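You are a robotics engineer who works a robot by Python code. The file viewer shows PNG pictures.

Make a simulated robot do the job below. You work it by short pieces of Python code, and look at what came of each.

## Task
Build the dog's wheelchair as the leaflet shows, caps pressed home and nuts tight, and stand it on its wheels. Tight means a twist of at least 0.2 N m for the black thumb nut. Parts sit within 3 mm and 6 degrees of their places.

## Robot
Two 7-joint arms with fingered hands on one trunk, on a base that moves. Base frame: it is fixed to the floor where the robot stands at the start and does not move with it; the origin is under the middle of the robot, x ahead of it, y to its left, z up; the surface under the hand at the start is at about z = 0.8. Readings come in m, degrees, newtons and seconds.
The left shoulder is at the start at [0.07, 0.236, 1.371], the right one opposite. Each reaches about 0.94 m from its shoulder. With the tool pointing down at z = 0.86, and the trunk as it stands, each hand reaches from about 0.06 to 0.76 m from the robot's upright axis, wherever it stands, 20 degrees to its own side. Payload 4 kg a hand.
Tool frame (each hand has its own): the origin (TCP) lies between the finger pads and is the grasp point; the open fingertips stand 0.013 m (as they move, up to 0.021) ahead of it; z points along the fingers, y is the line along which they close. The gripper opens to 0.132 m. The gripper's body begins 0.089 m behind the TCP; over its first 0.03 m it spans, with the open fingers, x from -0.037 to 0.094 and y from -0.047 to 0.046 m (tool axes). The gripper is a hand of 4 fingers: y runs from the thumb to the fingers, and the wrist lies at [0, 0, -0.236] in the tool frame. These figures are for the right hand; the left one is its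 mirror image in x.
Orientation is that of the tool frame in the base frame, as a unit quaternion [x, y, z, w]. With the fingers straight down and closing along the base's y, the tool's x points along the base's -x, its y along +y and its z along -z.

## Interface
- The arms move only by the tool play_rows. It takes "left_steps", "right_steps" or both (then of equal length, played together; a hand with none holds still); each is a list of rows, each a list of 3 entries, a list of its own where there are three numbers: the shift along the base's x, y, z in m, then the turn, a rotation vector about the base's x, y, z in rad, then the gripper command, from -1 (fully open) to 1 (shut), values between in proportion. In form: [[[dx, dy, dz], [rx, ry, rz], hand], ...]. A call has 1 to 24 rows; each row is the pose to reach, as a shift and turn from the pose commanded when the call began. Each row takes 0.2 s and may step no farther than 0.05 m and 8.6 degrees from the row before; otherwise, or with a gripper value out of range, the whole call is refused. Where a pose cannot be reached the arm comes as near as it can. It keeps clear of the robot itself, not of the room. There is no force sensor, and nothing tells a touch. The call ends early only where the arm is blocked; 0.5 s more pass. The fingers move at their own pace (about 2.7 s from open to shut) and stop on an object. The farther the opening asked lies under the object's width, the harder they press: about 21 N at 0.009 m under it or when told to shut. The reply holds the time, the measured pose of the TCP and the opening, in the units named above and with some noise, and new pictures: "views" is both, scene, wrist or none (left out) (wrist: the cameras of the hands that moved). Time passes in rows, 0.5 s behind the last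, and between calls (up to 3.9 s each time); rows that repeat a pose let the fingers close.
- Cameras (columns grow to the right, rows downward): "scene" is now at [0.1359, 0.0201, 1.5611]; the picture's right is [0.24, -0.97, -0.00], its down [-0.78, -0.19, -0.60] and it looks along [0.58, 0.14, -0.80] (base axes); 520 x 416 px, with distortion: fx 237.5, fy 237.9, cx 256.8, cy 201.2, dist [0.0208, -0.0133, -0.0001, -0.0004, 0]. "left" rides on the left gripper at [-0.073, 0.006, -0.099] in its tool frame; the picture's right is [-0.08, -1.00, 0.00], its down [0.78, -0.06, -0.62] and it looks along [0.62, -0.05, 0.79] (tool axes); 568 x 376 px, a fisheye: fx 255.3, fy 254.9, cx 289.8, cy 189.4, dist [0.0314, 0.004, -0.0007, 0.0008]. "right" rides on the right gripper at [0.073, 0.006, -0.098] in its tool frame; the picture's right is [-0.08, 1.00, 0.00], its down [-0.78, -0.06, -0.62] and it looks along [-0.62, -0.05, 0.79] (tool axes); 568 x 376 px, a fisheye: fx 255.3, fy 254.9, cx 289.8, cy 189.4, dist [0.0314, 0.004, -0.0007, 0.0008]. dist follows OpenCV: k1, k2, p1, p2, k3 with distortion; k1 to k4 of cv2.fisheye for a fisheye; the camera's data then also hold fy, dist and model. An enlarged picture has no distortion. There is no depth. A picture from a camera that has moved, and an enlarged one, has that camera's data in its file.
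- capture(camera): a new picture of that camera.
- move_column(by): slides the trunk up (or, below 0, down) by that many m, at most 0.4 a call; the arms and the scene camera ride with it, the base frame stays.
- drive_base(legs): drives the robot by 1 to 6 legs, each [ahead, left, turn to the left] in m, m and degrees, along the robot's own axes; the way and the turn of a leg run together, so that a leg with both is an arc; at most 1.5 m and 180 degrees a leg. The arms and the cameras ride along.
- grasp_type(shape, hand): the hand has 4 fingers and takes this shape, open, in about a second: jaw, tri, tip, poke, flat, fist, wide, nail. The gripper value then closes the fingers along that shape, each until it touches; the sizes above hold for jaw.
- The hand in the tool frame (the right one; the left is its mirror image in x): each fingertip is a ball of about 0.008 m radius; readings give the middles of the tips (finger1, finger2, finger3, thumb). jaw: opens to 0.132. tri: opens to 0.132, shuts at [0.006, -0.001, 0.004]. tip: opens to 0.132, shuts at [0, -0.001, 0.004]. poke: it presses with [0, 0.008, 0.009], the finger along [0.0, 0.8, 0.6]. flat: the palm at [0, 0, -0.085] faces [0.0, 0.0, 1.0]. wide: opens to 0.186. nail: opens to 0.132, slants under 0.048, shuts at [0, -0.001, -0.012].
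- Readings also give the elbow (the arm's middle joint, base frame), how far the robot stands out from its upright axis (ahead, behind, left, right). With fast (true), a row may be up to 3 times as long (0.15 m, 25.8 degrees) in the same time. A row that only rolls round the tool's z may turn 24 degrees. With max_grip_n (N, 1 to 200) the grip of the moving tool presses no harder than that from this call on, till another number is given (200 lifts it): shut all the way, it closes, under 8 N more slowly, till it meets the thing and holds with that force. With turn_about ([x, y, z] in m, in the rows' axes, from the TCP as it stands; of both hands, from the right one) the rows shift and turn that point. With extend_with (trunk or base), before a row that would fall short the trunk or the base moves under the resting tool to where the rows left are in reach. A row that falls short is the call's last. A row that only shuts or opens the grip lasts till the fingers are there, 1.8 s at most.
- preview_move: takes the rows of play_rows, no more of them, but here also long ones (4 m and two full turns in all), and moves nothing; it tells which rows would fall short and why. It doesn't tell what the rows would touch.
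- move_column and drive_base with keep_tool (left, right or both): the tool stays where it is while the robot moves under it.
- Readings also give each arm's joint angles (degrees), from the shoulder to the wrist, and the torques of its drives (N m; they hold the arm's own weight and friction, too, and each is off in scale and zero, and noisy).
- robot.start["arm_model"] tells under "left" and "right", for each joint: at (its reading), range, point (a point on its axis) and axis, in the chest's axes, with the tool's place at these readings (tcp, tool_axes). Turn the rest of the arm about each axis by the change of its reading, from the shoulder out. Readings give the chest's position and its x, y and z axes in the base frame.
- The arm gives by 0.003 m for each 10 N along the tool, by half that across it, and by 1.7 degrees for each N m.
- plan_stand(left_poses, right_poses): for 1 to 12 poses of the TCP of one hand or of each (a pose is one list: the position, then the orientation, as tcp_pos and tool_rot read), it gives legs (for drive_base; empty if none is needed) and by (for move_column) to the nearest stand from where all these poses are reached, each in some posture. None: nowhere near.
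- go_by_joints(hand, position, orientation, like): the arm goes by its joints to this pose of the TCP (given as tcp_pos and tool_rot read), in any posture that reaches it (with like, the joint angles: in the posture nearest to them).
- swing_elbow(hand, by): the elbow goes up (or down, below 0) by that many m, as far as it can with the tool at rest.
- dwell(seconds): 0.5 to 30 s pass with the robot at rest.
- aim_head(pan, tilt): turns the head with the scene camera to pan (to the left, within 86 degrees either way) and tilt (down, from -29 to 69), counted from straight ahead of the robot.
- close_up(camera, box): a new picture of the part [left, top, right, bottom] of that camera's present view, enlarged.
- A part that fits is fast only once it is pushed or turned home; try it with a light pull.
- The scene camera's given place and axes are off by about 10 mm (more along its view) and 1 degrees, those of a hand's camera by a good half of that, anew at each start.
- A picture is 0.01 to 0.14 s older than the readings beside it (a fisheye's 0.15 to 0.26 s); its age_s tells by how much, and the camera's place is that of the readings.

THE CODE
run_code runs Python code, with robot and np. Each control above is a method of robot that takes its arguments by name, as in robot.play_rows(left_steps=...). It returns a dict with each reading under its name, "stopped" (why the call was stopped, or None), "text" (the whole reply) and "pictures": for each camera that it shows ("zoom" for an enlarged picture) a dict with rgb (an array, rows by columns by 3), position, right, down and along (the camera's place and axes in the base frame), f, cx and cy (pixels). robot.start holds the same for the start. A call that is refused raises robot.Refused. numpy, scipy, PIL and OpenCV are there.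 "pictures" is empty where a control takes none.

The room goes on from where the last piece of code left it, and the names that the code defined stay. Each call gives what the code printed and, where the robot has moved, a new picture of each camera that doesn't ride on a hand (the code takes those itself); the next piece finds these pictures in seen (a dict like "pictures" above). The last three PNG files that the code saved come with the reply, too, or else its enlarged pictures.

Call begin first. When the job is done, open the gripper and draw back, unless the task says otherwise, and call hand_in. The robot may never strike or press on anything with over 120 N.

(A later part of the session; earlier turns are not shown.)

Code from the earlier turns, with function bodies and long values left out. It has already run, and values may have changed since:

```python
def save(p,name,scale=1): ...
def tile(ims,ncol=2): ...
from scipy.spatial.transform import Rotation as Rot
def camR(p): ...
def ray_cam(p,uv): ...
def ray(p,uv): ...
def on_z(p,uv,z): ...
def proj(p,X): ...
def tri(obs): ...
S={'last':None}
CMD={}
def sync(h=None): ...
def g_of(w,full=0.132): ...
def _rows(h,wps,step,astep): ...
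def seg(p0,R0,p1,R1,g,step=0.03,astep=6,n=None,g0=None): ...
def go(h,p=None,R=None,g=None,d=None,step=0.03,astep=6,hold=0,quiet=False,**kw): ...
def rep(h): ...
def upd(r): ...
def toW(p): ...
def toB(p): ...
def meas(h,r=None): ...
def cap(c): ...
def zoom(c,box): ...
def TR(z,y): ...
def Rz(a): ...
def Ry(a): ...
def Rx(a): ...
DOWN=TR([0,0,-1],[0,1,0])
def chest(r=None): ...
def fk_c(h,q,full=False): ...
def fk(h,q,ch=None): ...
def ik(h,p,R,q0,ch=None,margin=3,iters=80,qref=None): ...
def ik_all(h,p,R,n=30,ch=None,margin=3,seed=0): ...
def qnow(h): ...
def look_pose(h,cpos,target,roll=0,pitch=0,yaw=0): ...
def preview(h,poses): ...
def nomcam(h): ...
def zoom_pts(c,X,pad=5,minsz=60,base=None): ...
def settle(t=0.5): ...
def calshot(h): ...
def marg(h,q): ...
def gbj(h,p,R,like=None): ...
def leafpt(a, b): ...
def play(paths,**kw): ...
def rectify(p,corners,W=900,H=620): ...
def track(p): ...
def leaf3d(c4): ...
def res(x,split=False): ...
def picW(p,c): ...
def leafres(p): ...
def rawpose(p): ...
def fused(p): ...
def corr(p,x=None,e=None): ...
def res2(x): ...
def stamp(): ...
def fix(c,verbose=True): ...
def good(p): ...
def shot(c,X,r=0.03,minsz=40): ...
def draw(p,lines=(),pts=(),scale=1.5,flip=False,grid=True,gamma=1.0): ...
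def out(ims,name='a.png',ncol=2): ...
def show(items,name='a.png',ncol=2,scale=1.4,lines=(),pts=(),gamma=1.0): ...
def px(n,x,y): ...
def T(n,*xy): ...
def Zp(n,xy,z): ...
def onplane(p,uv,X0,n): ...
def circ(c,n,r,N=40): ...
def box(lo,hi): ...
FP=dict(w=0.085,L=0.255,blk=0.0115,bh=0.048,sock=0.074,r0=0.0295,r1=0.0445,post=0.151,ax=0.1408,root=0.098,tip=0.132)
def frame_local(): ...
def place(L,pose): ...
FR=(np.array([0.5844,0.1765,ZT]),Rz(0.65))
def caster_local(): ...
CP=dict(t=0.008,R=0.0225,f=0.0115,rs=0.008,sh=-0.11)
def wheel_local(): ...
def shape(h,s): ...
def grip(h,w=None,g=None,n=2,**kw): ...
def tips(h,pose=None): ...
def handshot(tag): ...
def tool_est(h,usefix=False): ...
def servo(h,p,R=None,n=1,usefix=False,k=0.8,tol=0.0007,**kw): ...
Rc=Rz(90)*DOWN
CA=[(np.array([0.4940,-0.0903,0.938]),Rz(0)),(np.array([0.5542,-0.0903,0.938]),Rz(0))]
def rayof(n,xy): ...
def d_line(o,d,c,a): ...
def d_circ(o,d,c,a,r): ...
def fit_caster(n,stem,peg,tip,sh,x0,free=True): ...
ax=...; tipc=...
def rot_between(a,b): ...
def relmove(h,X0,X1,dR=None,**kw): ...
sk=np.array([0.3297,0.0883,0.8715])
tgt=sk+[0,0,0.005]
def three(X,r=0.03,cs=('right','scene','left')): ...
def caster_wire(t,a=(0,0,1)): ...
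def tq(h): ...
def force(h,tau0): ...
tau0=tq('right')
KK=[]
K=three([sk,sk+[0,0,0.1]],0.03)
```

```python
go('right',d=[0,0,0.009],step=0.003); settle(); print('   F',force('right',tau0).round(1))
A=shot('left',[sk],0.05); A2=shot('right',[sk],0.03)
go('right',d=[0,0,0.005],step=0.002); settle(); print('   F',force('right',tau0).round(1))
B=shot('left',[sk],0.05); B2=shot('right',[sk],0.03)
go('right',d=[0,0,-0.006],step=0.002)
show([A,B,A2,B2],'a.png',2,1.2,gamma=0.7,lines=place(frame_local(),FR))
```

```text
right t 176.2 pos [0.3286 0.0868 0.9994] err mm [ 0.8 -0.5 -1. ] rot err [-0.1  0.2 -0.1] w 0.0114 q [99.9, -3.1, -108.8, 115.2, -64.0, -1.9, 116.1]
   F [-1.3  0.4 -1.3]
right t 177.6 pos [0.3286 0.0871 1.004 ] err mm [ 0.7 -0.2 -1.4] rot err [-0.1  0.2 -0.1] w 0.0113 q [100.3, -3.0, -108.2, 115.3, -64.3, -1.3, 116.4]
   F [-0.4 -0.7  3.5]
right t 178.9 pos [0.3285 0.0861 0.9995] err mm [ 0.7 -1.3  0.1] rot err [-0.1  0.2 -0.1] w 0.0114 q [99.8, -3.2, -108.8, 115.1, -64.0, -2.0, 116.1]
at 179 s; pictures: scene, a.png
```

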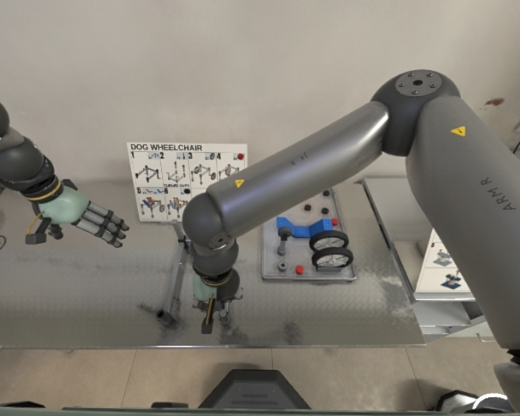

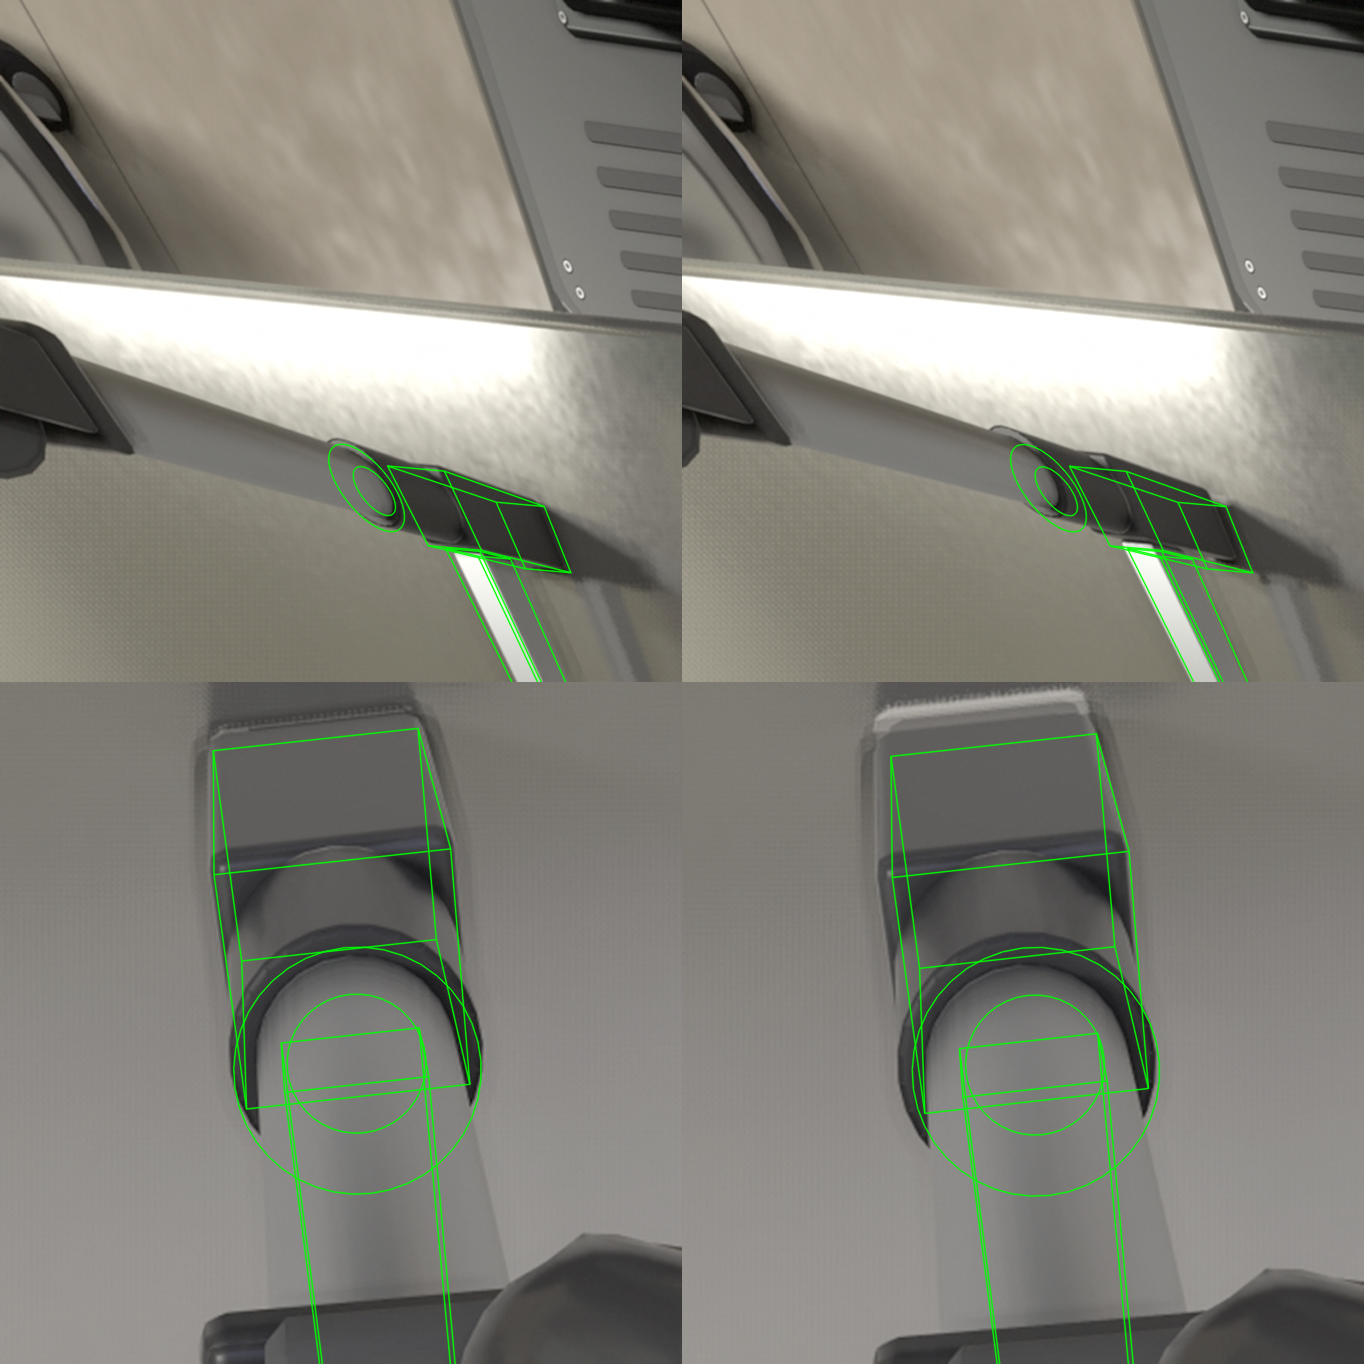

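```python
grip('right',0.045,n=2); go('right',d=[0,0,0.07],step=0.02)
go('right',[0.48,-0.09,1.08],Rz(45)*DOWN,astep=8); settle(); fix('scene')
CA1=(np.array([0.3300,0.0883,0.8715+0.111]),Rz(90.65))
CP.update(t=0.008,f=0.0125,rs=0.0088)
s=shot('scene',[CA1[0],CA1[0]-[0,0,0.12]],0.04); s2=shot('left',[CA1[0],CA1[0]-[0,0,0.12]],0.04)
show([s,s2],'a.png',2,1.5,gamma=0.8,lines=place(caster_local(),CA1)+place(frame_local(),FR))
for zz in (1.0,0.83):
  print('z',zz)
  for u in (0.35,0.45,0.55,0.62,0.68,0.72,0.75):
    row=''
    for v in np.arange(-0.55,0.31,0.05):
        q,e=ik('right',[u,v,zz],DOWN,[100,25,-120,100,-60,5,70],iters=60); row+=' o ' if e<1e-3 else ' . '
    print(u,row)
print('    ',np.round(np.arange(-0.55,0.31,0.05),2))
```

```text
right t 182.0 pos [0.3273 0.087  1.068 ] err mm [-0.5 -0.4 -1.4] rot err [-0.1  0.2 -0.1] w 0.0456 q [107.4, -0.8, -101.0, 118.5, -67.6, 7.0, 119.2]
right t 184.2 pos [ 0.4778 -0.0913  1.0769] err mm [-2.2 -1.3 -3.1] rot err [-0.1  0.4  0. ] w 0.0456 q [114.7, 21.7, -117.2, 110.5, -65.7, 15.6, 41.4]
fix scene 141 [-0.13  0.03  0.28] [-0.01  0.    0.  ] rms 0.047
z 1.0
0.35  o  o  o  o  o  o  o  o  o  o  o  o  o  o  o  .  .  . 
0.45  o  o  o  o  o  o  o  o  o  o  o  o  o  o  o  .  .  . 
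0.55  o  o  o  o  o  o  o  o  o  o  o  o  o  o  .  .  .  . 
0.62  o  o  o  o  o  o  o  o  o  o  o  o  o  .  .  .  .  . 
0.68  .  .  o  o  o  o  o  o  o  o  o  o  .  .  .  .  .  . 
0.72  .  .  .  .  .  o  o  o  .  .  .  .  .  .  .  .  .  . 
0.75  .  .  .  .  .  .  .  .  .  .  .  .  .  .  .  .  .  . 
z 0.83
0.35  o  o  o  o  o  o  o  o  o  o  o  o  o  o  o  .  .  . 
0.45  o  o  o  o  o  o  o  o  o  o  o  o  o  o  o  .  .  . 
0.55  o  o  o  o  o  o  o  o  o  o  o  o  o  o  .  .  .  . 
0.62  .  o  o  o  o  o  o  o  o  o  o  o  .  .  .  .  .  . 
0.68  .  .  .  .  .  o  o  o  .  .  .  .  .  .  .  .  .  . 
0.72  .  .  .  .  .  .  .  .  .  .  .  .  .  .  .  .  .  . 
0.75  .  .  .  .  .  .  .  .  .  .  .  .  .  .  .  .  .  . 
     [-0.55 -0.5  -0.45 -0.4  -0.35 -0.3  -0.25 -0.2  -0.15 -0.1  -0.05  0.    0.05  0.1   0.15  0.2   0.25  0.3 ]
at 185 s; pictures: scene, a.png
```

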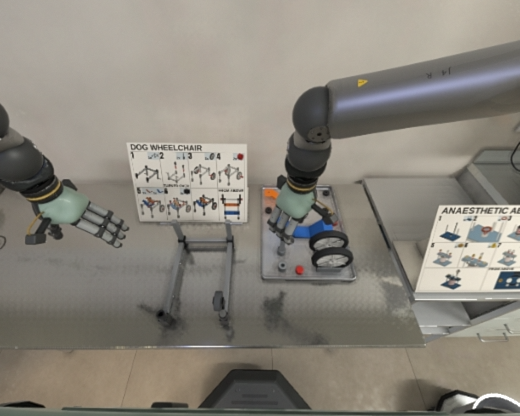

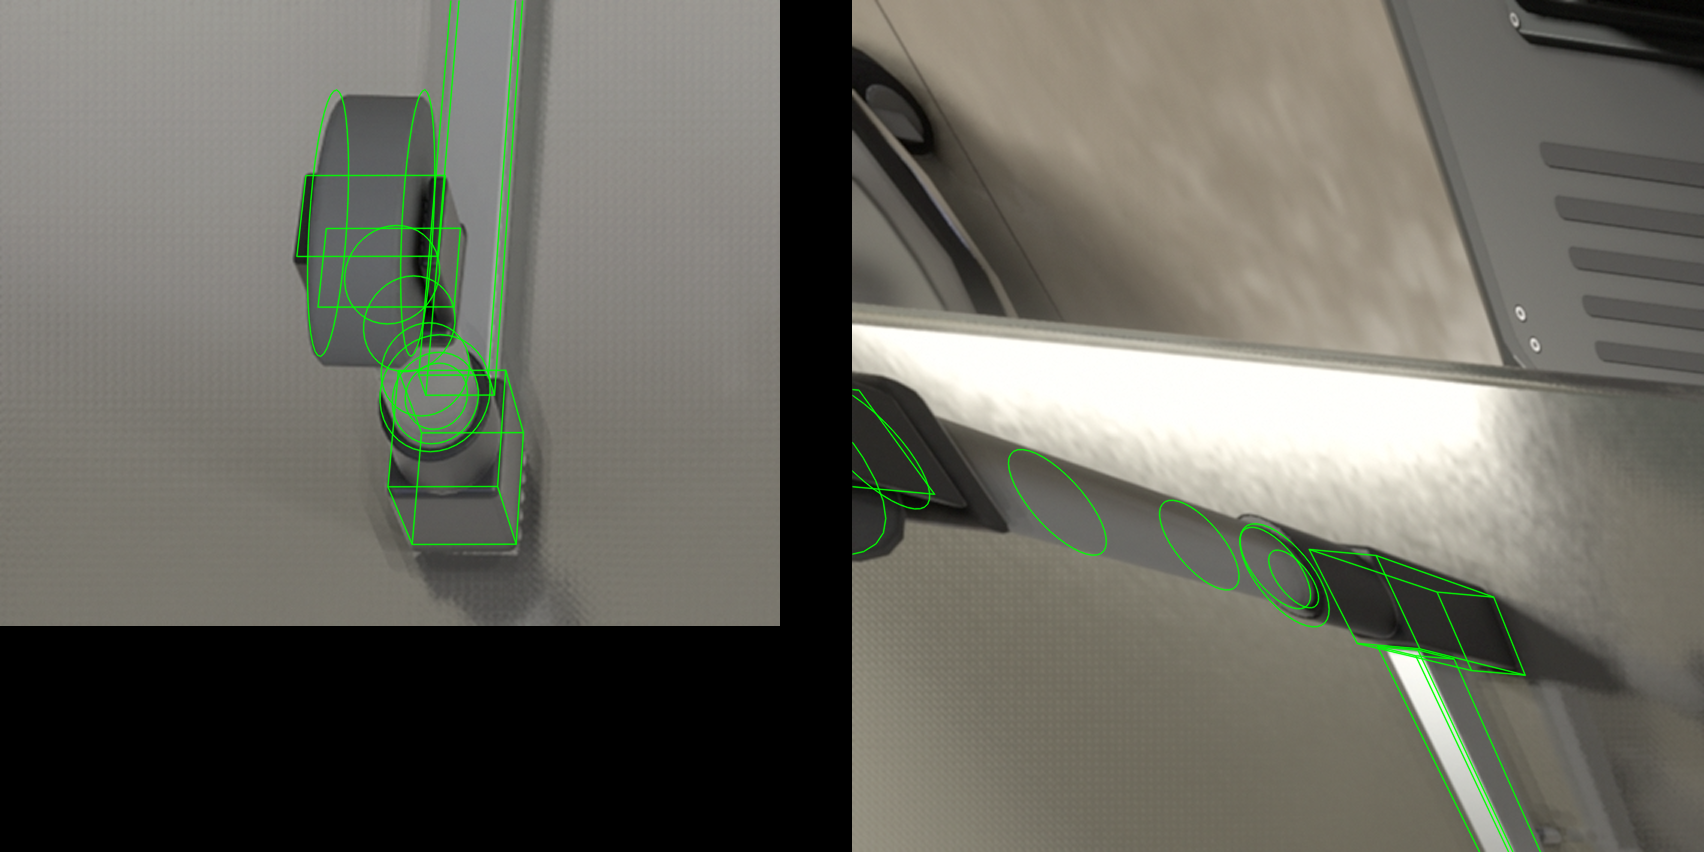

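```python
Rc2=Rc*Rx(-4.5)
G2=np.array([0.5550,-0.0897,0.955])
servo('right',G2+[0,0,0.04],Rc2,astep=8)
CA[1]=(np.array([0.5548,-0.0903,0.938]),Rz(0))
v1=shot('right',[CA[1][0],CA[1][0]+[0,0,0.03]],0.05)
servo('right',G2,Rc2,step=0.015,n=1)
v2=shot('right',[CA[1][0],CA[1][0]+[0,0,0.01]],0.045)
show([v1,v2],'a.png',2,1.3,lines=place(caster_local(),CA[1]),gamma=0.8)
```

```text
right servo [ 0.555  -0.0897  0.995 ] err [ 0.1  0.2 -0.2] [-0.07 -0.11  0.16] q [ 106.1   11.7 -128.3   85.9  -57.3   22.1  -16.4]
right servo [ 0.555  -0.0897  0.955 ] err [-0.7  0.  -0.4] [-0.09 -0.11 -0.37] q [ 100.4   11.7 -126.5   82.8  -58.3   18.1  -18.3]
at 191 s; pictures: scene, a.png
```

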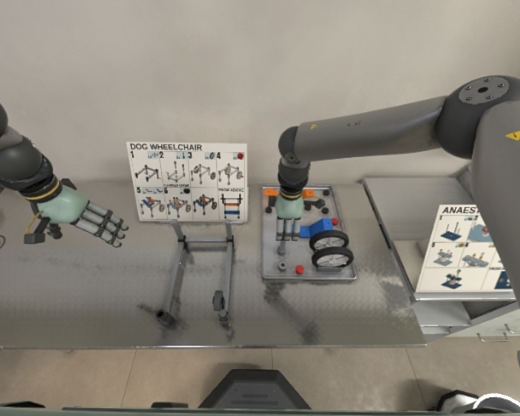

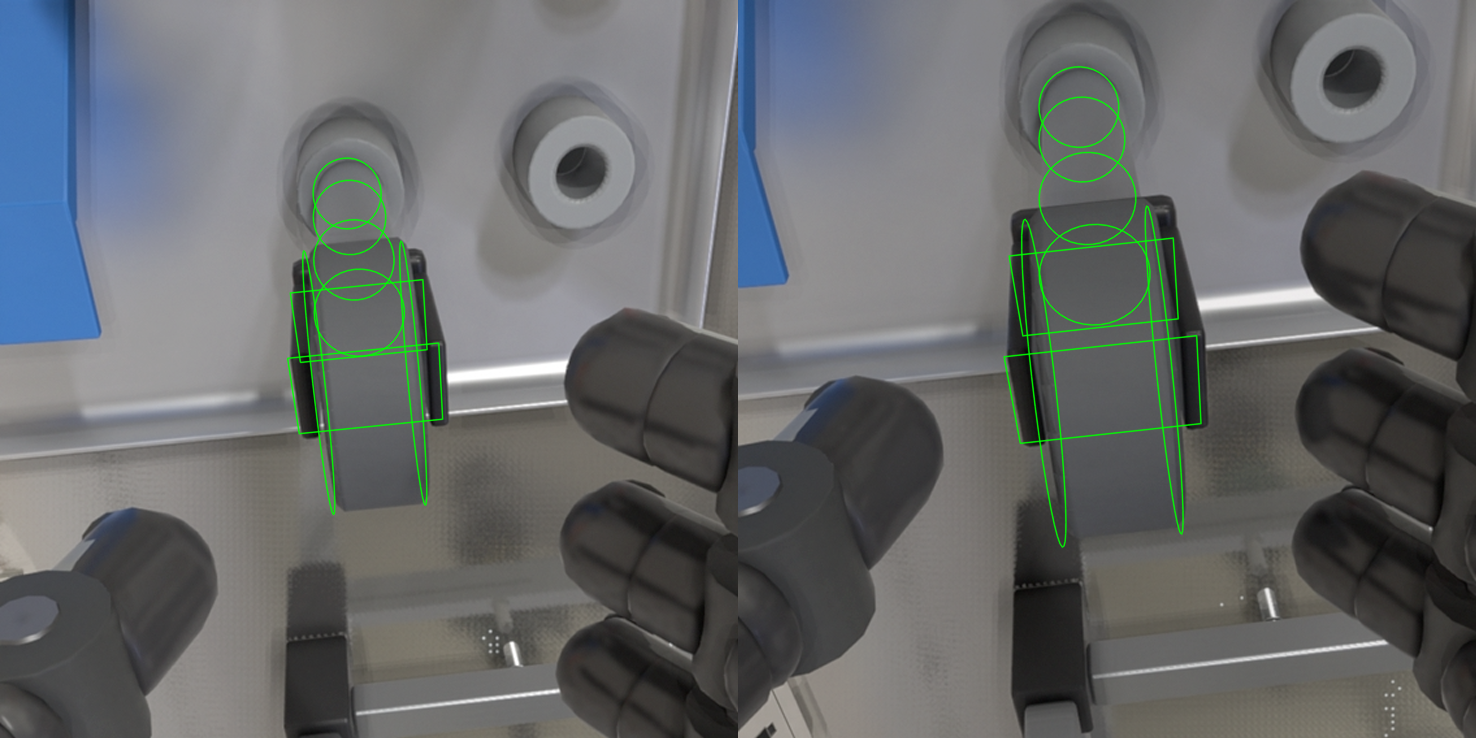

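```python
r=grip('right',0.004,n=3); print(r['right_gripper_width'],r['right_fingertips'])
go('right',d=[0,0,0.035],step=0.007); go('right',d=[0,0,0.09],step=0.02)
Rp2=Rz(0.65)*DOWN*Rx(-4.5)
go('right',[0.45,-0.02,1.08],Rp2,step=0.025,astep=7)
def basepose():
    x,y,a=S['last']['robot x, y, heading']; return toW([x,y,0])[:2],a+15.1
def drive(u,v,yaw=0,**kw):
    b,a=basepose(); d=Rz(-a).apply([u-b[0],v-b[1],0]); old={h:meas(h) for h in CMD}
    r=upd(robot.drive_base(legs=[[float(d[0]),float(d[1]),float(yaw-a)]],**kw)); st=r['stopped']
    settle(1.0); sync(); print('drive',st,basepose()); return r
drive(0,0.14)
servo('right',[0.3285,0.2583,1.04],Rp2,step=0.025,n=1)
fix('scene')
skL=np.array([0.3281,0.2583,0.8715])
K=three([skL,skL+[0,0,0.05]],0.025)
show(K,'a.png',3,1.1,gamma=0.8)
```

```text
0.0116 [[0.0238, 0.0096, 0.005], [-0.0007, 0.0129, 0.0059], [-0.0235, 0.0087, 0.0045], [0.0, -0.016, 0.0037]]
right t 194.2 pos [ 0.5551 -0.0914  0.9907] err mm [ 0.1 -1.7  0.7] rot err [-0.1 -0.1 -0.4] w 0.0112 q [103.9, 13.0, -124.8, 85.0, -60.9, 20.1, -18.0]
right t 195.7 pos [ 0.5522 -0.09    1.0805] err mm [-2.8 -0.3  0.5] rot err [-0.1 -0.1 -0.3] w 0.0109 q [112.6, 14.9, -120.4, 88.5, -67.7, 26.4, -18.0]
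right t 199.2 pos [ 0.4472 -0.0198  1.0783] err mm [-2.8  0.2 -1.7] rot err [-0.1 -0.  -0.2] w 0.011 q [106.6, 18.4, -104.9, 111.9, -70.7, 10.6, 93.0]
drive None (array([-0.0002,  0.1388]), -0.09999999999999964)
right servo [0.3285 0.2583 1.04  ] err [ 1.2  0.1 -0.2] [ 0.01 -0.13 -0.1 ] q [ 100.6   -5.9 -101.2  111.1  -70.7    3.2  116.3]
fix scene 31 [-0.05 -0.14 -0.1 ] [ 0.   -0.02  0.  ] rms 0.098
at 206 s; pictures: scene, a.png
```

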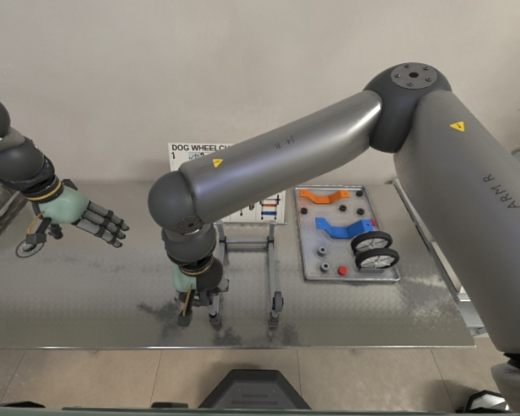

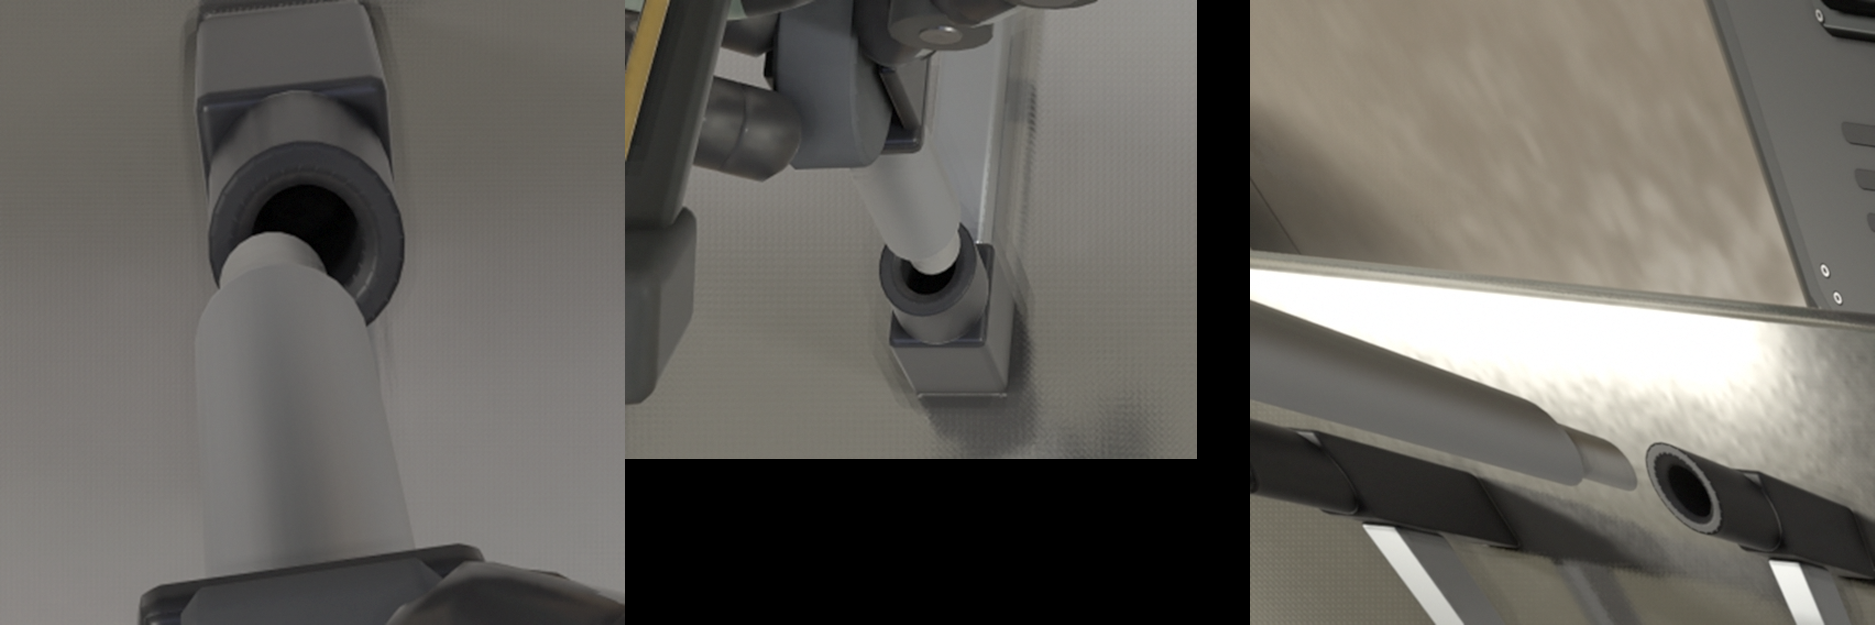

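```python
tipc,ax=fit_caster('a',[(196,350),(206,570),(377,360),(414,543),(852,170),(888,238),(955,200),(932,150),(1252,303),(1510,396),(1252,398),(1560,483)],[(1575,427),(1608,440),(1595,481),(1622,488)],[(275,232),(235,250),(315,252),(932,274),(958,252),(1636,478)],[(283,265),(225,290),(345,290),(915,260),(1583,470)],np.array([0.33,0.255,0.892,0,0.02,0.009,0.006,0.02]))
sk,e=T('a',(306,242),(928,268),(1684,488)); print('socket',sk,e)
def yaw_of(a,b): d=b-a; return np.degrees(np.arctan2(-d[0],d[1]))
yc=yaw_of(Zp('a',(155,585),0.992),Zp('a',(465,545),0.992)); yb=yaw_of(Zp('a',(207,95),0.845),Zp('a',(372,77),0.845)); print('yaw caster',yc,'block',yb)
tgt=sk+[0,0,0.005]
relmove('right',tipc,tgt,Rz(float(np.clip(0.65-yc,-4,4)))*rot_between(ax,[0,0,1]),step=0.008,astep=2); settle()
K=three([sk,sk+[0,0,0.05]],0.025)
show(K,'b.png',3,1.1,gamma=0.8,lines=caster_wire(tgt)+[(circ(sk,(0,0,1),0.0113),(255,255,0))])
```

```text
tip [0.3263 0.2548 0.8908] axis [0.025  0.0237 0.9994] dims [0.0086 0.0059 0.0197] res [ 0.   0.2  0.8  0.3 -0.7 -0.9  0.2 -0.   0.1 -0.1 -0.2  0.1  0.6  0.2 -0.2 -0.4 -0.5 -0.7 -0.   0.4  0.6  0.  -0.5 -0.7  0.1  0.4  0.2 -0.  -0.
 -0. ]
socket [0.327  0.2587 0.8717] [0.8 0.7 0.2]
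yaw caster 2.029158272815309 block 0.8833219847813313
right t 206.7 pos [0.3266 0.2573 1.0255] err mm [ 1.1 -1.4 -0.5] rot err [-0.1  0.2 -0.1] w 0.0107 q [99.1, -5.9, -102.6, 112.5, -69.7, -0.8, 118.5]
at 207 s; pictures: scene, b.png
```

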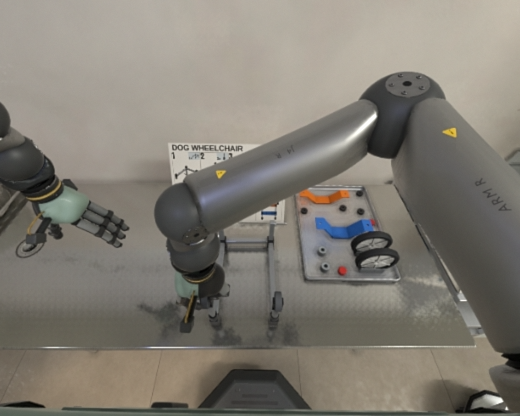

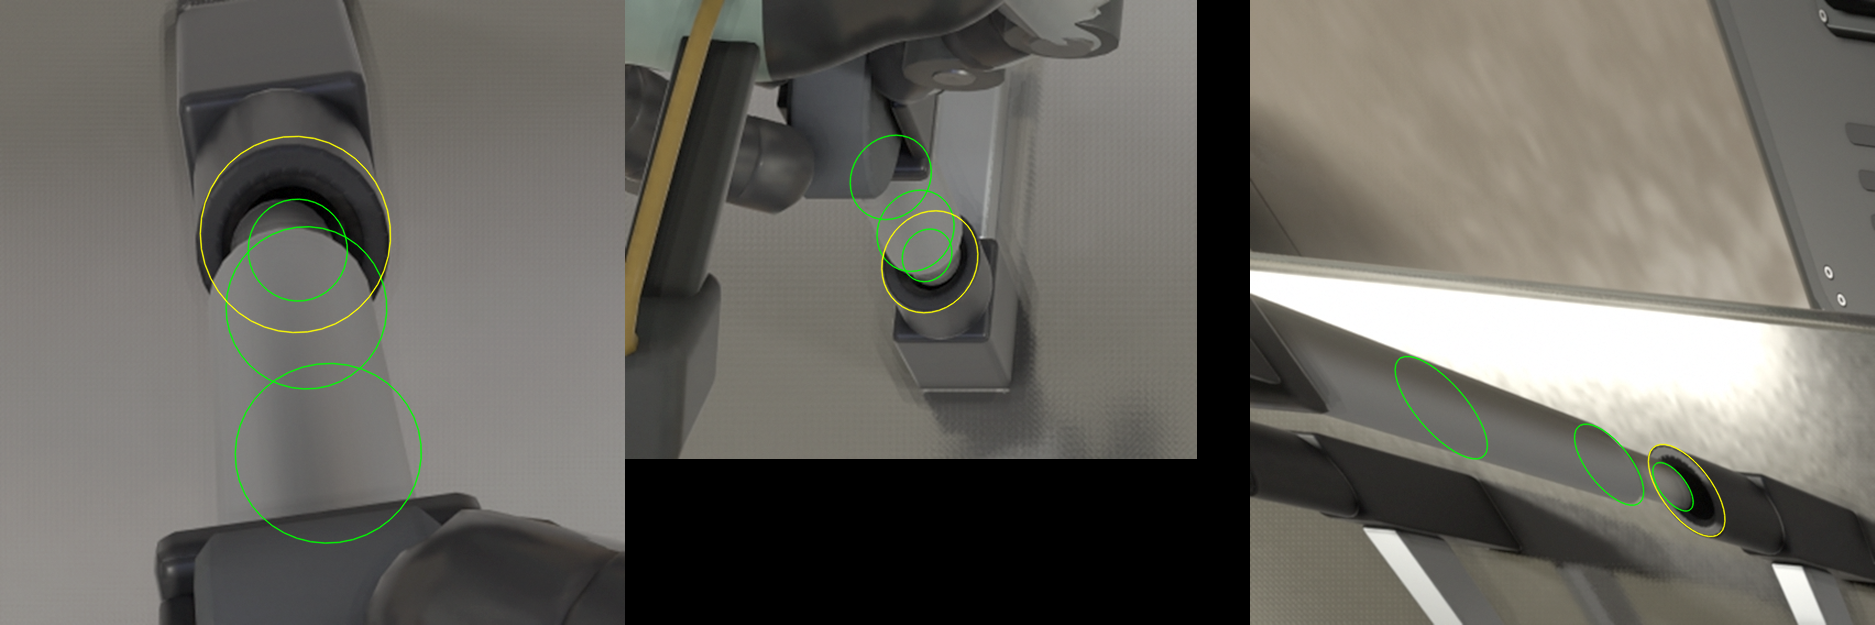

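```python
go('right',d=[0.0008,0.0012,0],quiet=True); go('right',d=[0,0,-0.003],quiet=True); tau0=tq('right')
for dz in (0.008,0.008,0.006,0.002,0.002,0.002,0.002,0.002):
    go('right',d=[0,0,-dz],step=0.004); Fz=force('right',tau0); print('   F',Fz.round(1))
    if Fz[2]<-20: break
settle(); A=shot('left',[sk],0.05)
zc=meas('right')[0][2]-CMD['right'][0][2]
go('right',d=[0,0,zc+0.001],step=0.003); go('right',d=[0,0,0.005],step=0.002); settle(); print('   F',force('right',tau0).round(1))
B=shot('left',[sk],0.05)
go('right',d=[0,0,-0.006],step=0.002)
show([A,B],'a.png',2,1.3,gamma=0.7,lines=place(frame_local(),FR))
```

```text
right t 209.1 pos [0.3293 0.2595 1.0135] err mm [ 3.  -0.3 -1.5] rot err [-0.2  0.1  0.1] w 0.0101 q [97.9, -6.3, -103.9, 111.3, -69.0, -1.9, 117.5]
   F [-0.5 -1.   2.2]
right t 210.0 pos [0.3297 0.2587 1.0061] err mm [ 3.4 -1.1 -0.9] rot err [-0.2  0.1  0.1] w 0.01 q [97.1, -6.5, -104.6, 110.9, -68.6, -2.7, 117.2]
   F [-0.2  0.3 -0.9]
right t 210.6 pos [0.3283 0.2592 1.0006] err mm [ 2.  -0.7 -0.4] rot err [-0.2  0.1  0. ] w 0.0101 q [96.5, -6.7, -105.2, 110.5, -68.3, -3.4, 116.9]
   F [ 0.3 -0.2 -3.6]
right t 211.0 pos [0.3282 0.2595 1.0002] err mm [ 2.  -0.4  1.2] rot err [-0.1  0.2  0. ] w 0.0109 q [96.4, -6.6, -105.3, 110.3, -68.2, -3.4, 116.6]
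   F [  1.9   1.2 -12.8]
right t 211.7 pos [0.3274 0.2592 0.9992] err mm [ 1.1 -0.6  2.2] rot err [-0.1  0.4  0.1] w 0.0116 q [96.3, -6.6, -105.3, 110.2, -68.1, -3.3, 116.5]
   F [  1.8   0.7 -12.1]
right t 212.3 pos [0.3273 0.2594 0.999 ] err mm [ 1.1 -0.4  4. ] rot err [0.1 0.2 0.1] w 0.0115 q [96.3, -6.7, -105.3, 110.2, -68.1, -3.5, 116.5]
   F [  1.1   1.7 -18.7]
right t 212.6 pos [0.3273 0.2595 0.9989] err mm [ 1.  -0.3  5.9] rot err [0.2 0.1 0.1] w 0.0113 q [96.2, -6.6, -105.3, 110.2, -68.1, -3.6, 116.5]
   F [  1.3   3.  -24.9]
right t 214.1 pos [0.3273 0.259  0.9995] err mm [ 1.1 -0.9 -0.4] rot err [0.  0.2 0. ] w 0.0107 q [97.8, -6.7, -105.4, 110.9, -67.4, -2.4, 117.3]
right t 215.1 pos [0.3285 0.2596 1.0027] err mm [ 2.2 -0.2 -2.2] rot err [0.  0.2 0. ] w 0.0113 q [98.0, -6.6, -105.1, 111.0, -67.7, -2.2, 117.4]
   F [-0.4  0.2  2.9]
right t 216.5 pos [0.3277 0.2598 1.0007] err mm [ 1.5 -0.   1.8] rot err [-0.   0.3  0. ] w 0.0111 q [97.7, -6.6, -105.3, 110.9, -67.4, -2.6, 117.2]
at 217 s; pictures: scene, a.png
```

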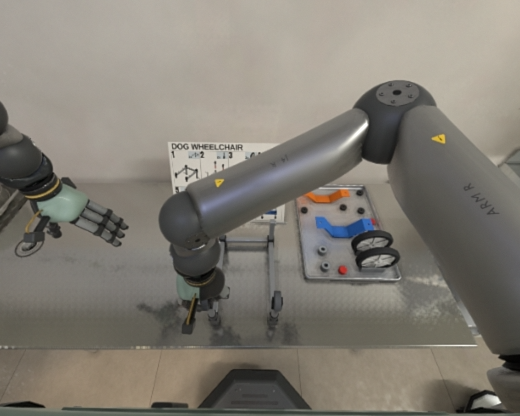

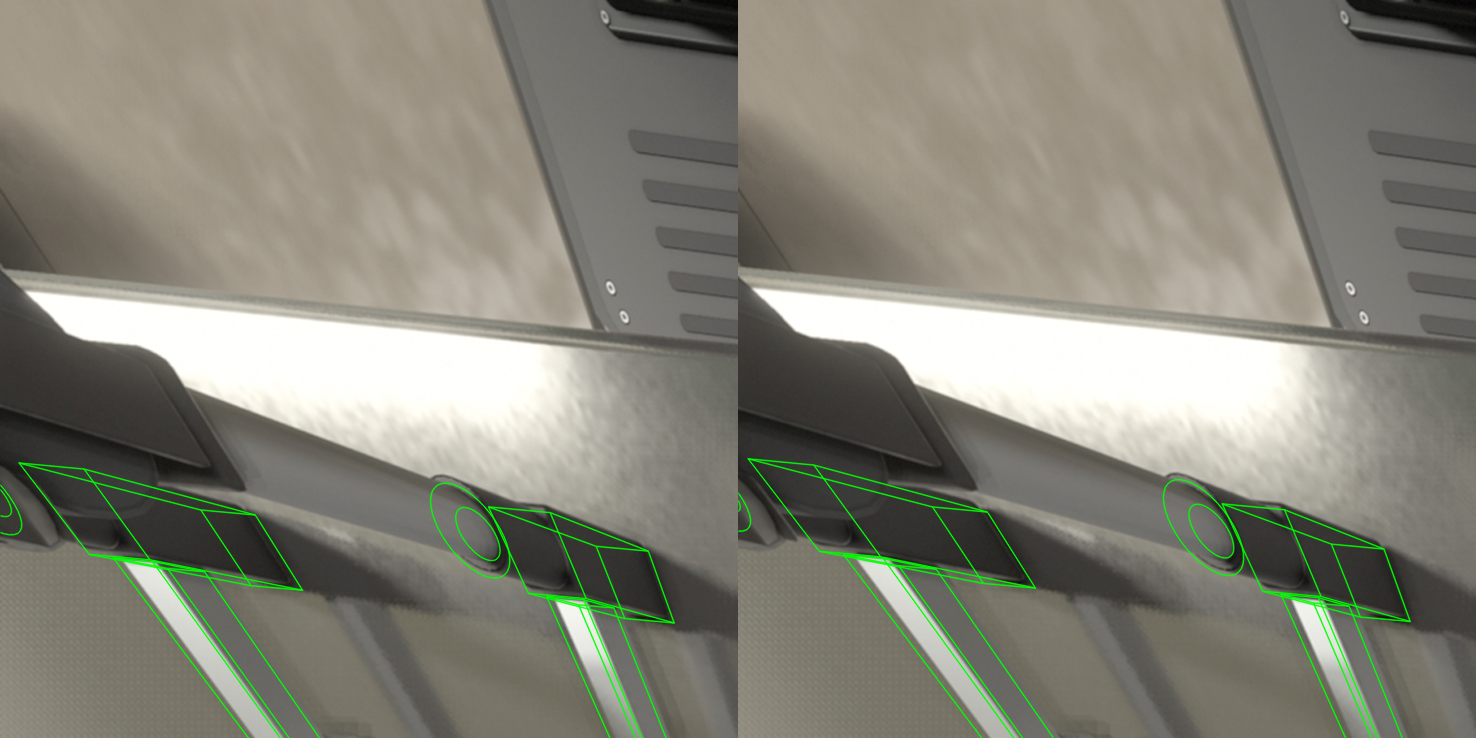

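```python
go('right',d=[0,0,0.011],step=0.002); settle(); print('   F',force('right',tau0).round(1))
B=shot('left',[sk],0.05)
go('right',d=[0,0,-0.010],step=0.002); settle()
C_=shot('left',[sk],0.05)
show([A,B,C_],'a.png',3,1.1,gamma=0.7,lines=place(frame_local(),FR))
```

```text
right t 218.1 pos [0.3293 0.2594 1.008 ] err mm [ 3.  -0.4 -1.9] rot err [-0.2  0.3  0. ] w 0.0099 q [98.4, -6.5, -104.4, 111.3, -68.2, -1.7, 117.7]
   F [ 0.1 -0.7  2.3]
right t 220.0 pos [0.3281 0.2596 1.0001] err mm [ 1.8 -0.2  0.2] rot err [0.  0.2 0. ] w 0.0097 q [97.6, -6.6, -105.2, 110.9, -67.7, -2.6, 117.3]
at 220 s; pictures: scene, a.png
```

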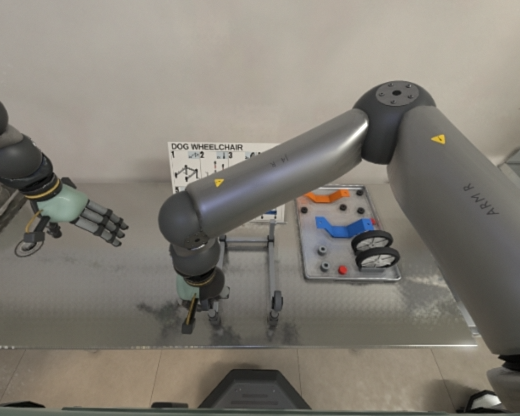

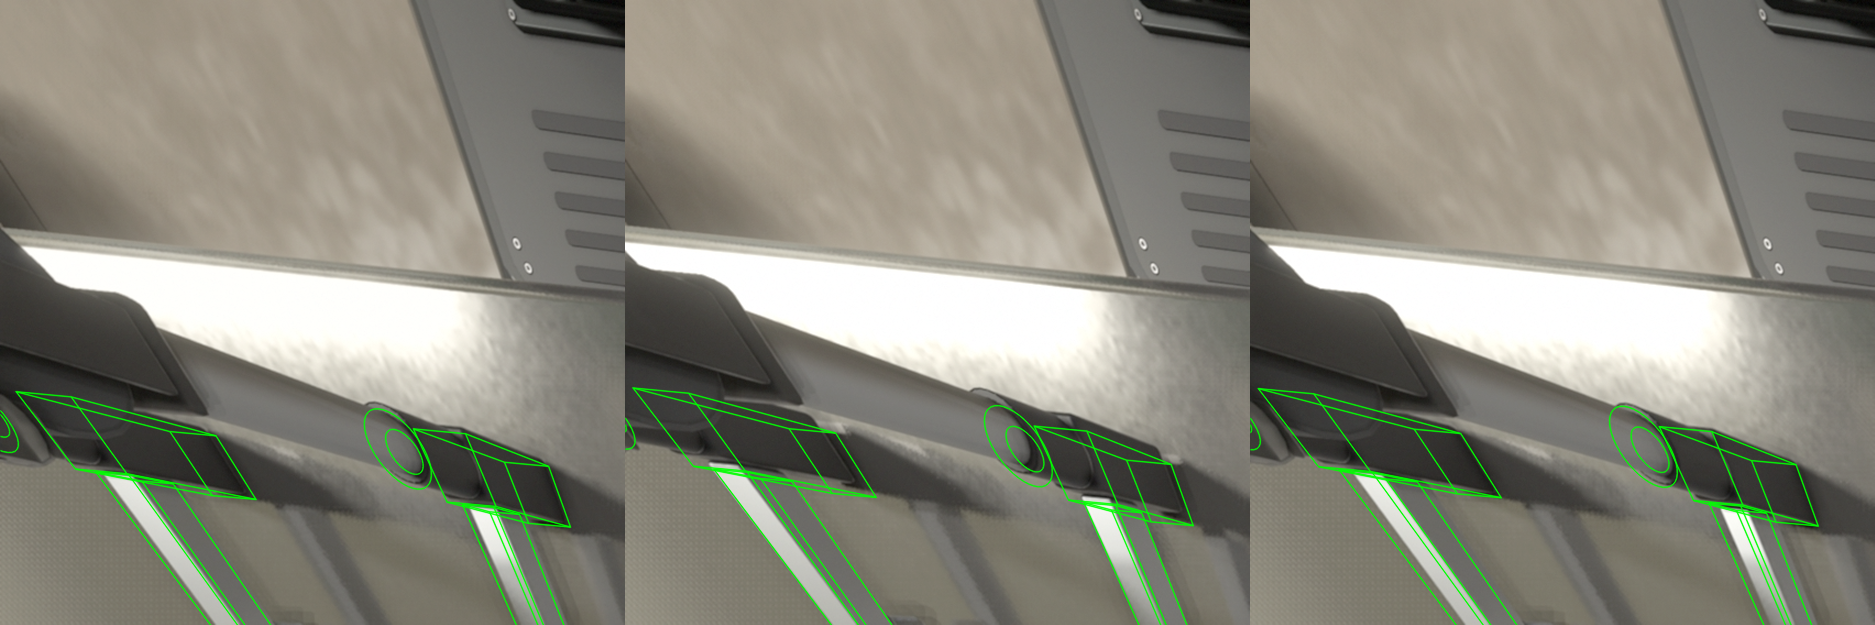

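```python
grip('right',0.045,n=2); go('right',d=[0,0,0.075],step=0.02)
go('right',[0.45,0.0,1.09],DOWN)
WH=[(np.array([0.4985,-0.2452,0.870]),Rz(90)),(np.array([0.5585,-0.2456,0.870]),Rz(90))]
WP=dict(R=0.065,h=0.011,ro=0.061,ri=0.052,t=0.010,tt=0.004)
def wheel_local():
    L=[circ((0,s*WP['t'],0),(0,1,0),r,80) for s in (1,-1) for r in (WP['ro'],WP['ri'])]+[circ((0,s*WP['tt'],0),(0,1,0),WP['R'],80) for s in (1,-1)]
    L+=[circ((0,s*WP['h'],0),(0,1,0),r) for s in (1,-1) for r in (0.013,0.0063)]
    return L
GW=WH[0][0]+[0,0,0.055+0.0045]
grip('right',0.04,n=1)
servo('right',GW+[0,0,0.05],Rc2,astep=8); fix('scene')
v1=shot('right',[WH[0][0]+[0.02,0,0.02]],0.07); v2=shot('right',[WH[0][0]+[0.0,0,0.06]],0.025)
s=shot('scene',[FR[0]+[0,0,0.14],FR[0]+[-0.254,0,0.14]],0.14)
def chair_local(wheels=(),caps=()):
    L=frame_local()
    for s in (1,-1): L+=place(caster_local(),(np.array([-0.254,s*0.085,0.1855]),Rz(90)))
    for s in wheels: L+=place(wheel_local(),(np.array([0,s*0.109,FP['ax']]),Rz(0)))
    for s in caps: L+=[circ((0,s*y,FP['ax']),(0,1,0),0.013) for y in (0.1205,0.1365)]
    return L
show([v1,v2,s],'a.png',3,1.15,lines=place(wheel_local(),WH[0])+place(chair_local(),FR),gamma=0.7)
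```

```text
right t 223.6 pos [0.3298 0.2595 1.0743] err mm [ 3.5 -0.4 -0.6] rot err [-0.2  0.  -0. ] w 0.0453 q [107.8, -5.0, -98.9, 114.1, -68.9, 7.8, 120.8]
right t 226.2 pos [0.4527 0.0015 1.0906] err mm [2.7 1.5 0.6] rot err [-0.1  0.1 -0.1] w 0.0453 q [116.6, 31.7, -115.3, 119.5, -69.8, 14.3, 85.4]
right servo [ 0.4985 -0.2452  0.9795] err [1.  0.2 0.3] [0.15 0.21 0.05] q [ 106.4   54.3 -127.7   96.2  -68.3    9.8  -50.3]
fix scene 141 [ 0.26 -0.1   0.21] [-0.03 -0.01 -0.  ] rms 0.051
at 232 s; pictures: scene, a.png
```

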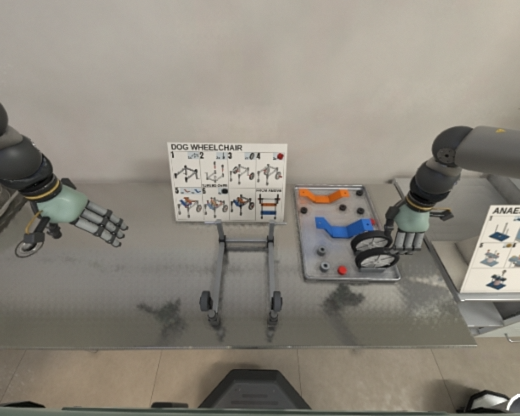

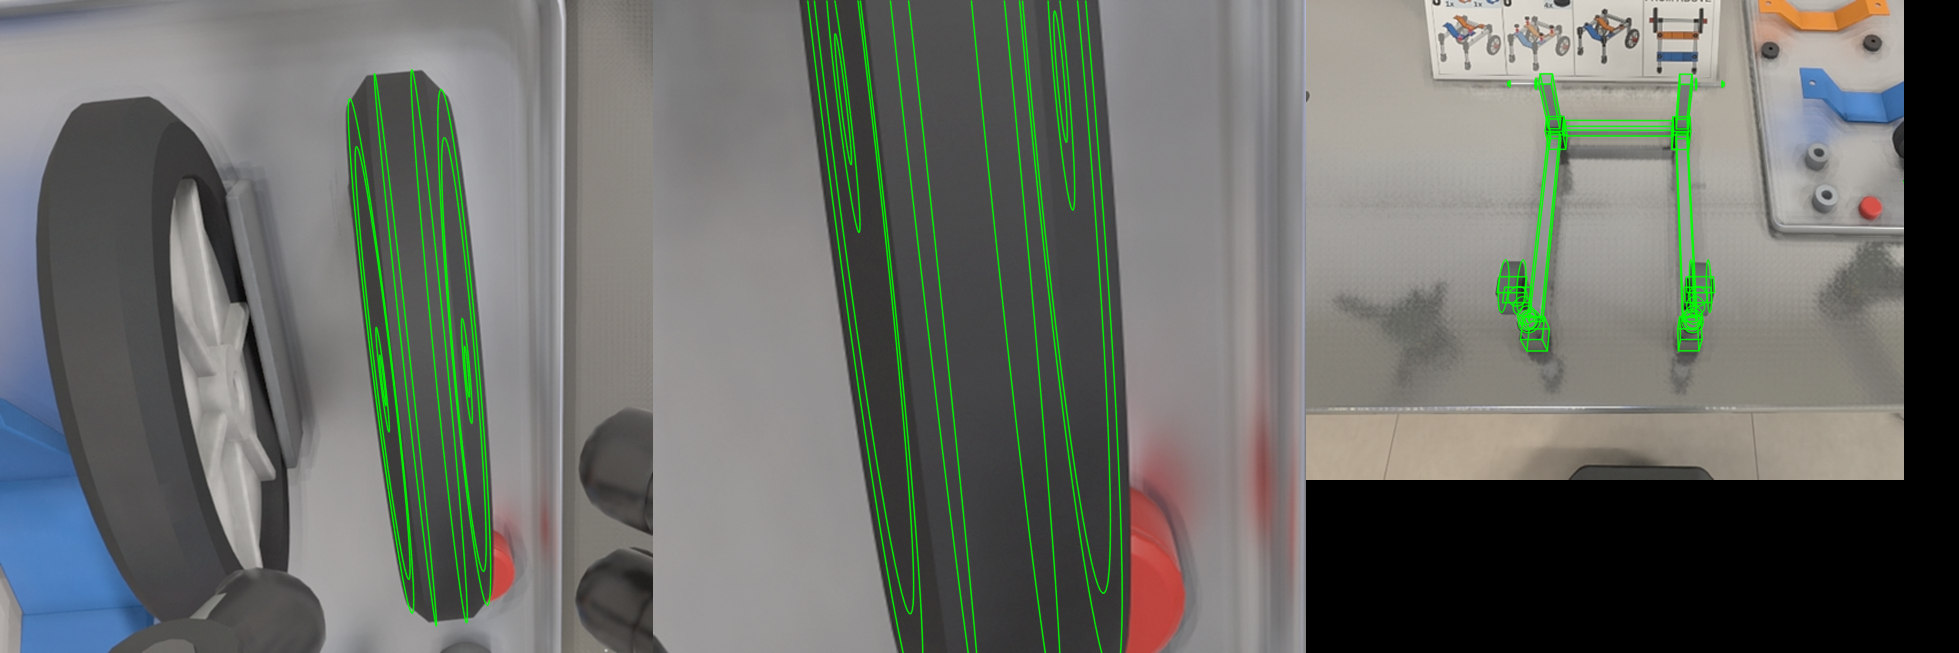

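```python
WP.update(t=0.011,ro=0.060,ri=0.051,tt=0.006)
GW=WH[0][0]+[0,0,0.0545+0.0045]
servo('right',GW,Rc2,step=0.015,n=1)
r=grip('right',0.008,n=3); print(r['right_gripper_width'],r['right_fingertips'])
go('right',d=[0,0,0.04],step=0.008); print(S['last']['right_fingertips'])
settle(); v1=shot('right',[WH[0][0]+[0.0,0,0.06]],0.07); s=shot('scene',[WH[0][0]+[0,0,0.04]],0.09)
show([v1,s],'a.png',2,1.4,lines=place(wheel_local(),(WH[0][0]+[0,0,0.04],WH[0][1])),gamma=0.7)
```

```text
right servo [ 0.4985 -0.2452  0.929 ] err [ 0.2  1.  -0.4] [ 0.1  -0.05  0.  ] q [  98.1   53.4 -125.4   92.8  -64.3    6.2  -51.6]
0.0191 [[0.0233, 0.0173, 0.005], [0.0004, 0.0163, 0.0052], [-0.0226, 0.0157, 0.0053], [0.0, -0.018, 0.0032]]
right t 237.8 pos [ 0.4987 -0.2445  0.9672] err mm [ 0.2  0.7 -1.8] rot err [ 0.1 -0.1  0.1] w 0.019 q [102.6, 55.4, -123.9, 95.8, -69.2, 7.4, -51.0]
[[0.0233, 0.0173, 0.005], [0.0004, 0.0163, 0.0052], [-0.0226, 0.0157, 0.0053], [0.0, -0.018, 0.0032]]
at 238 s; pictures: scene, a.png
```

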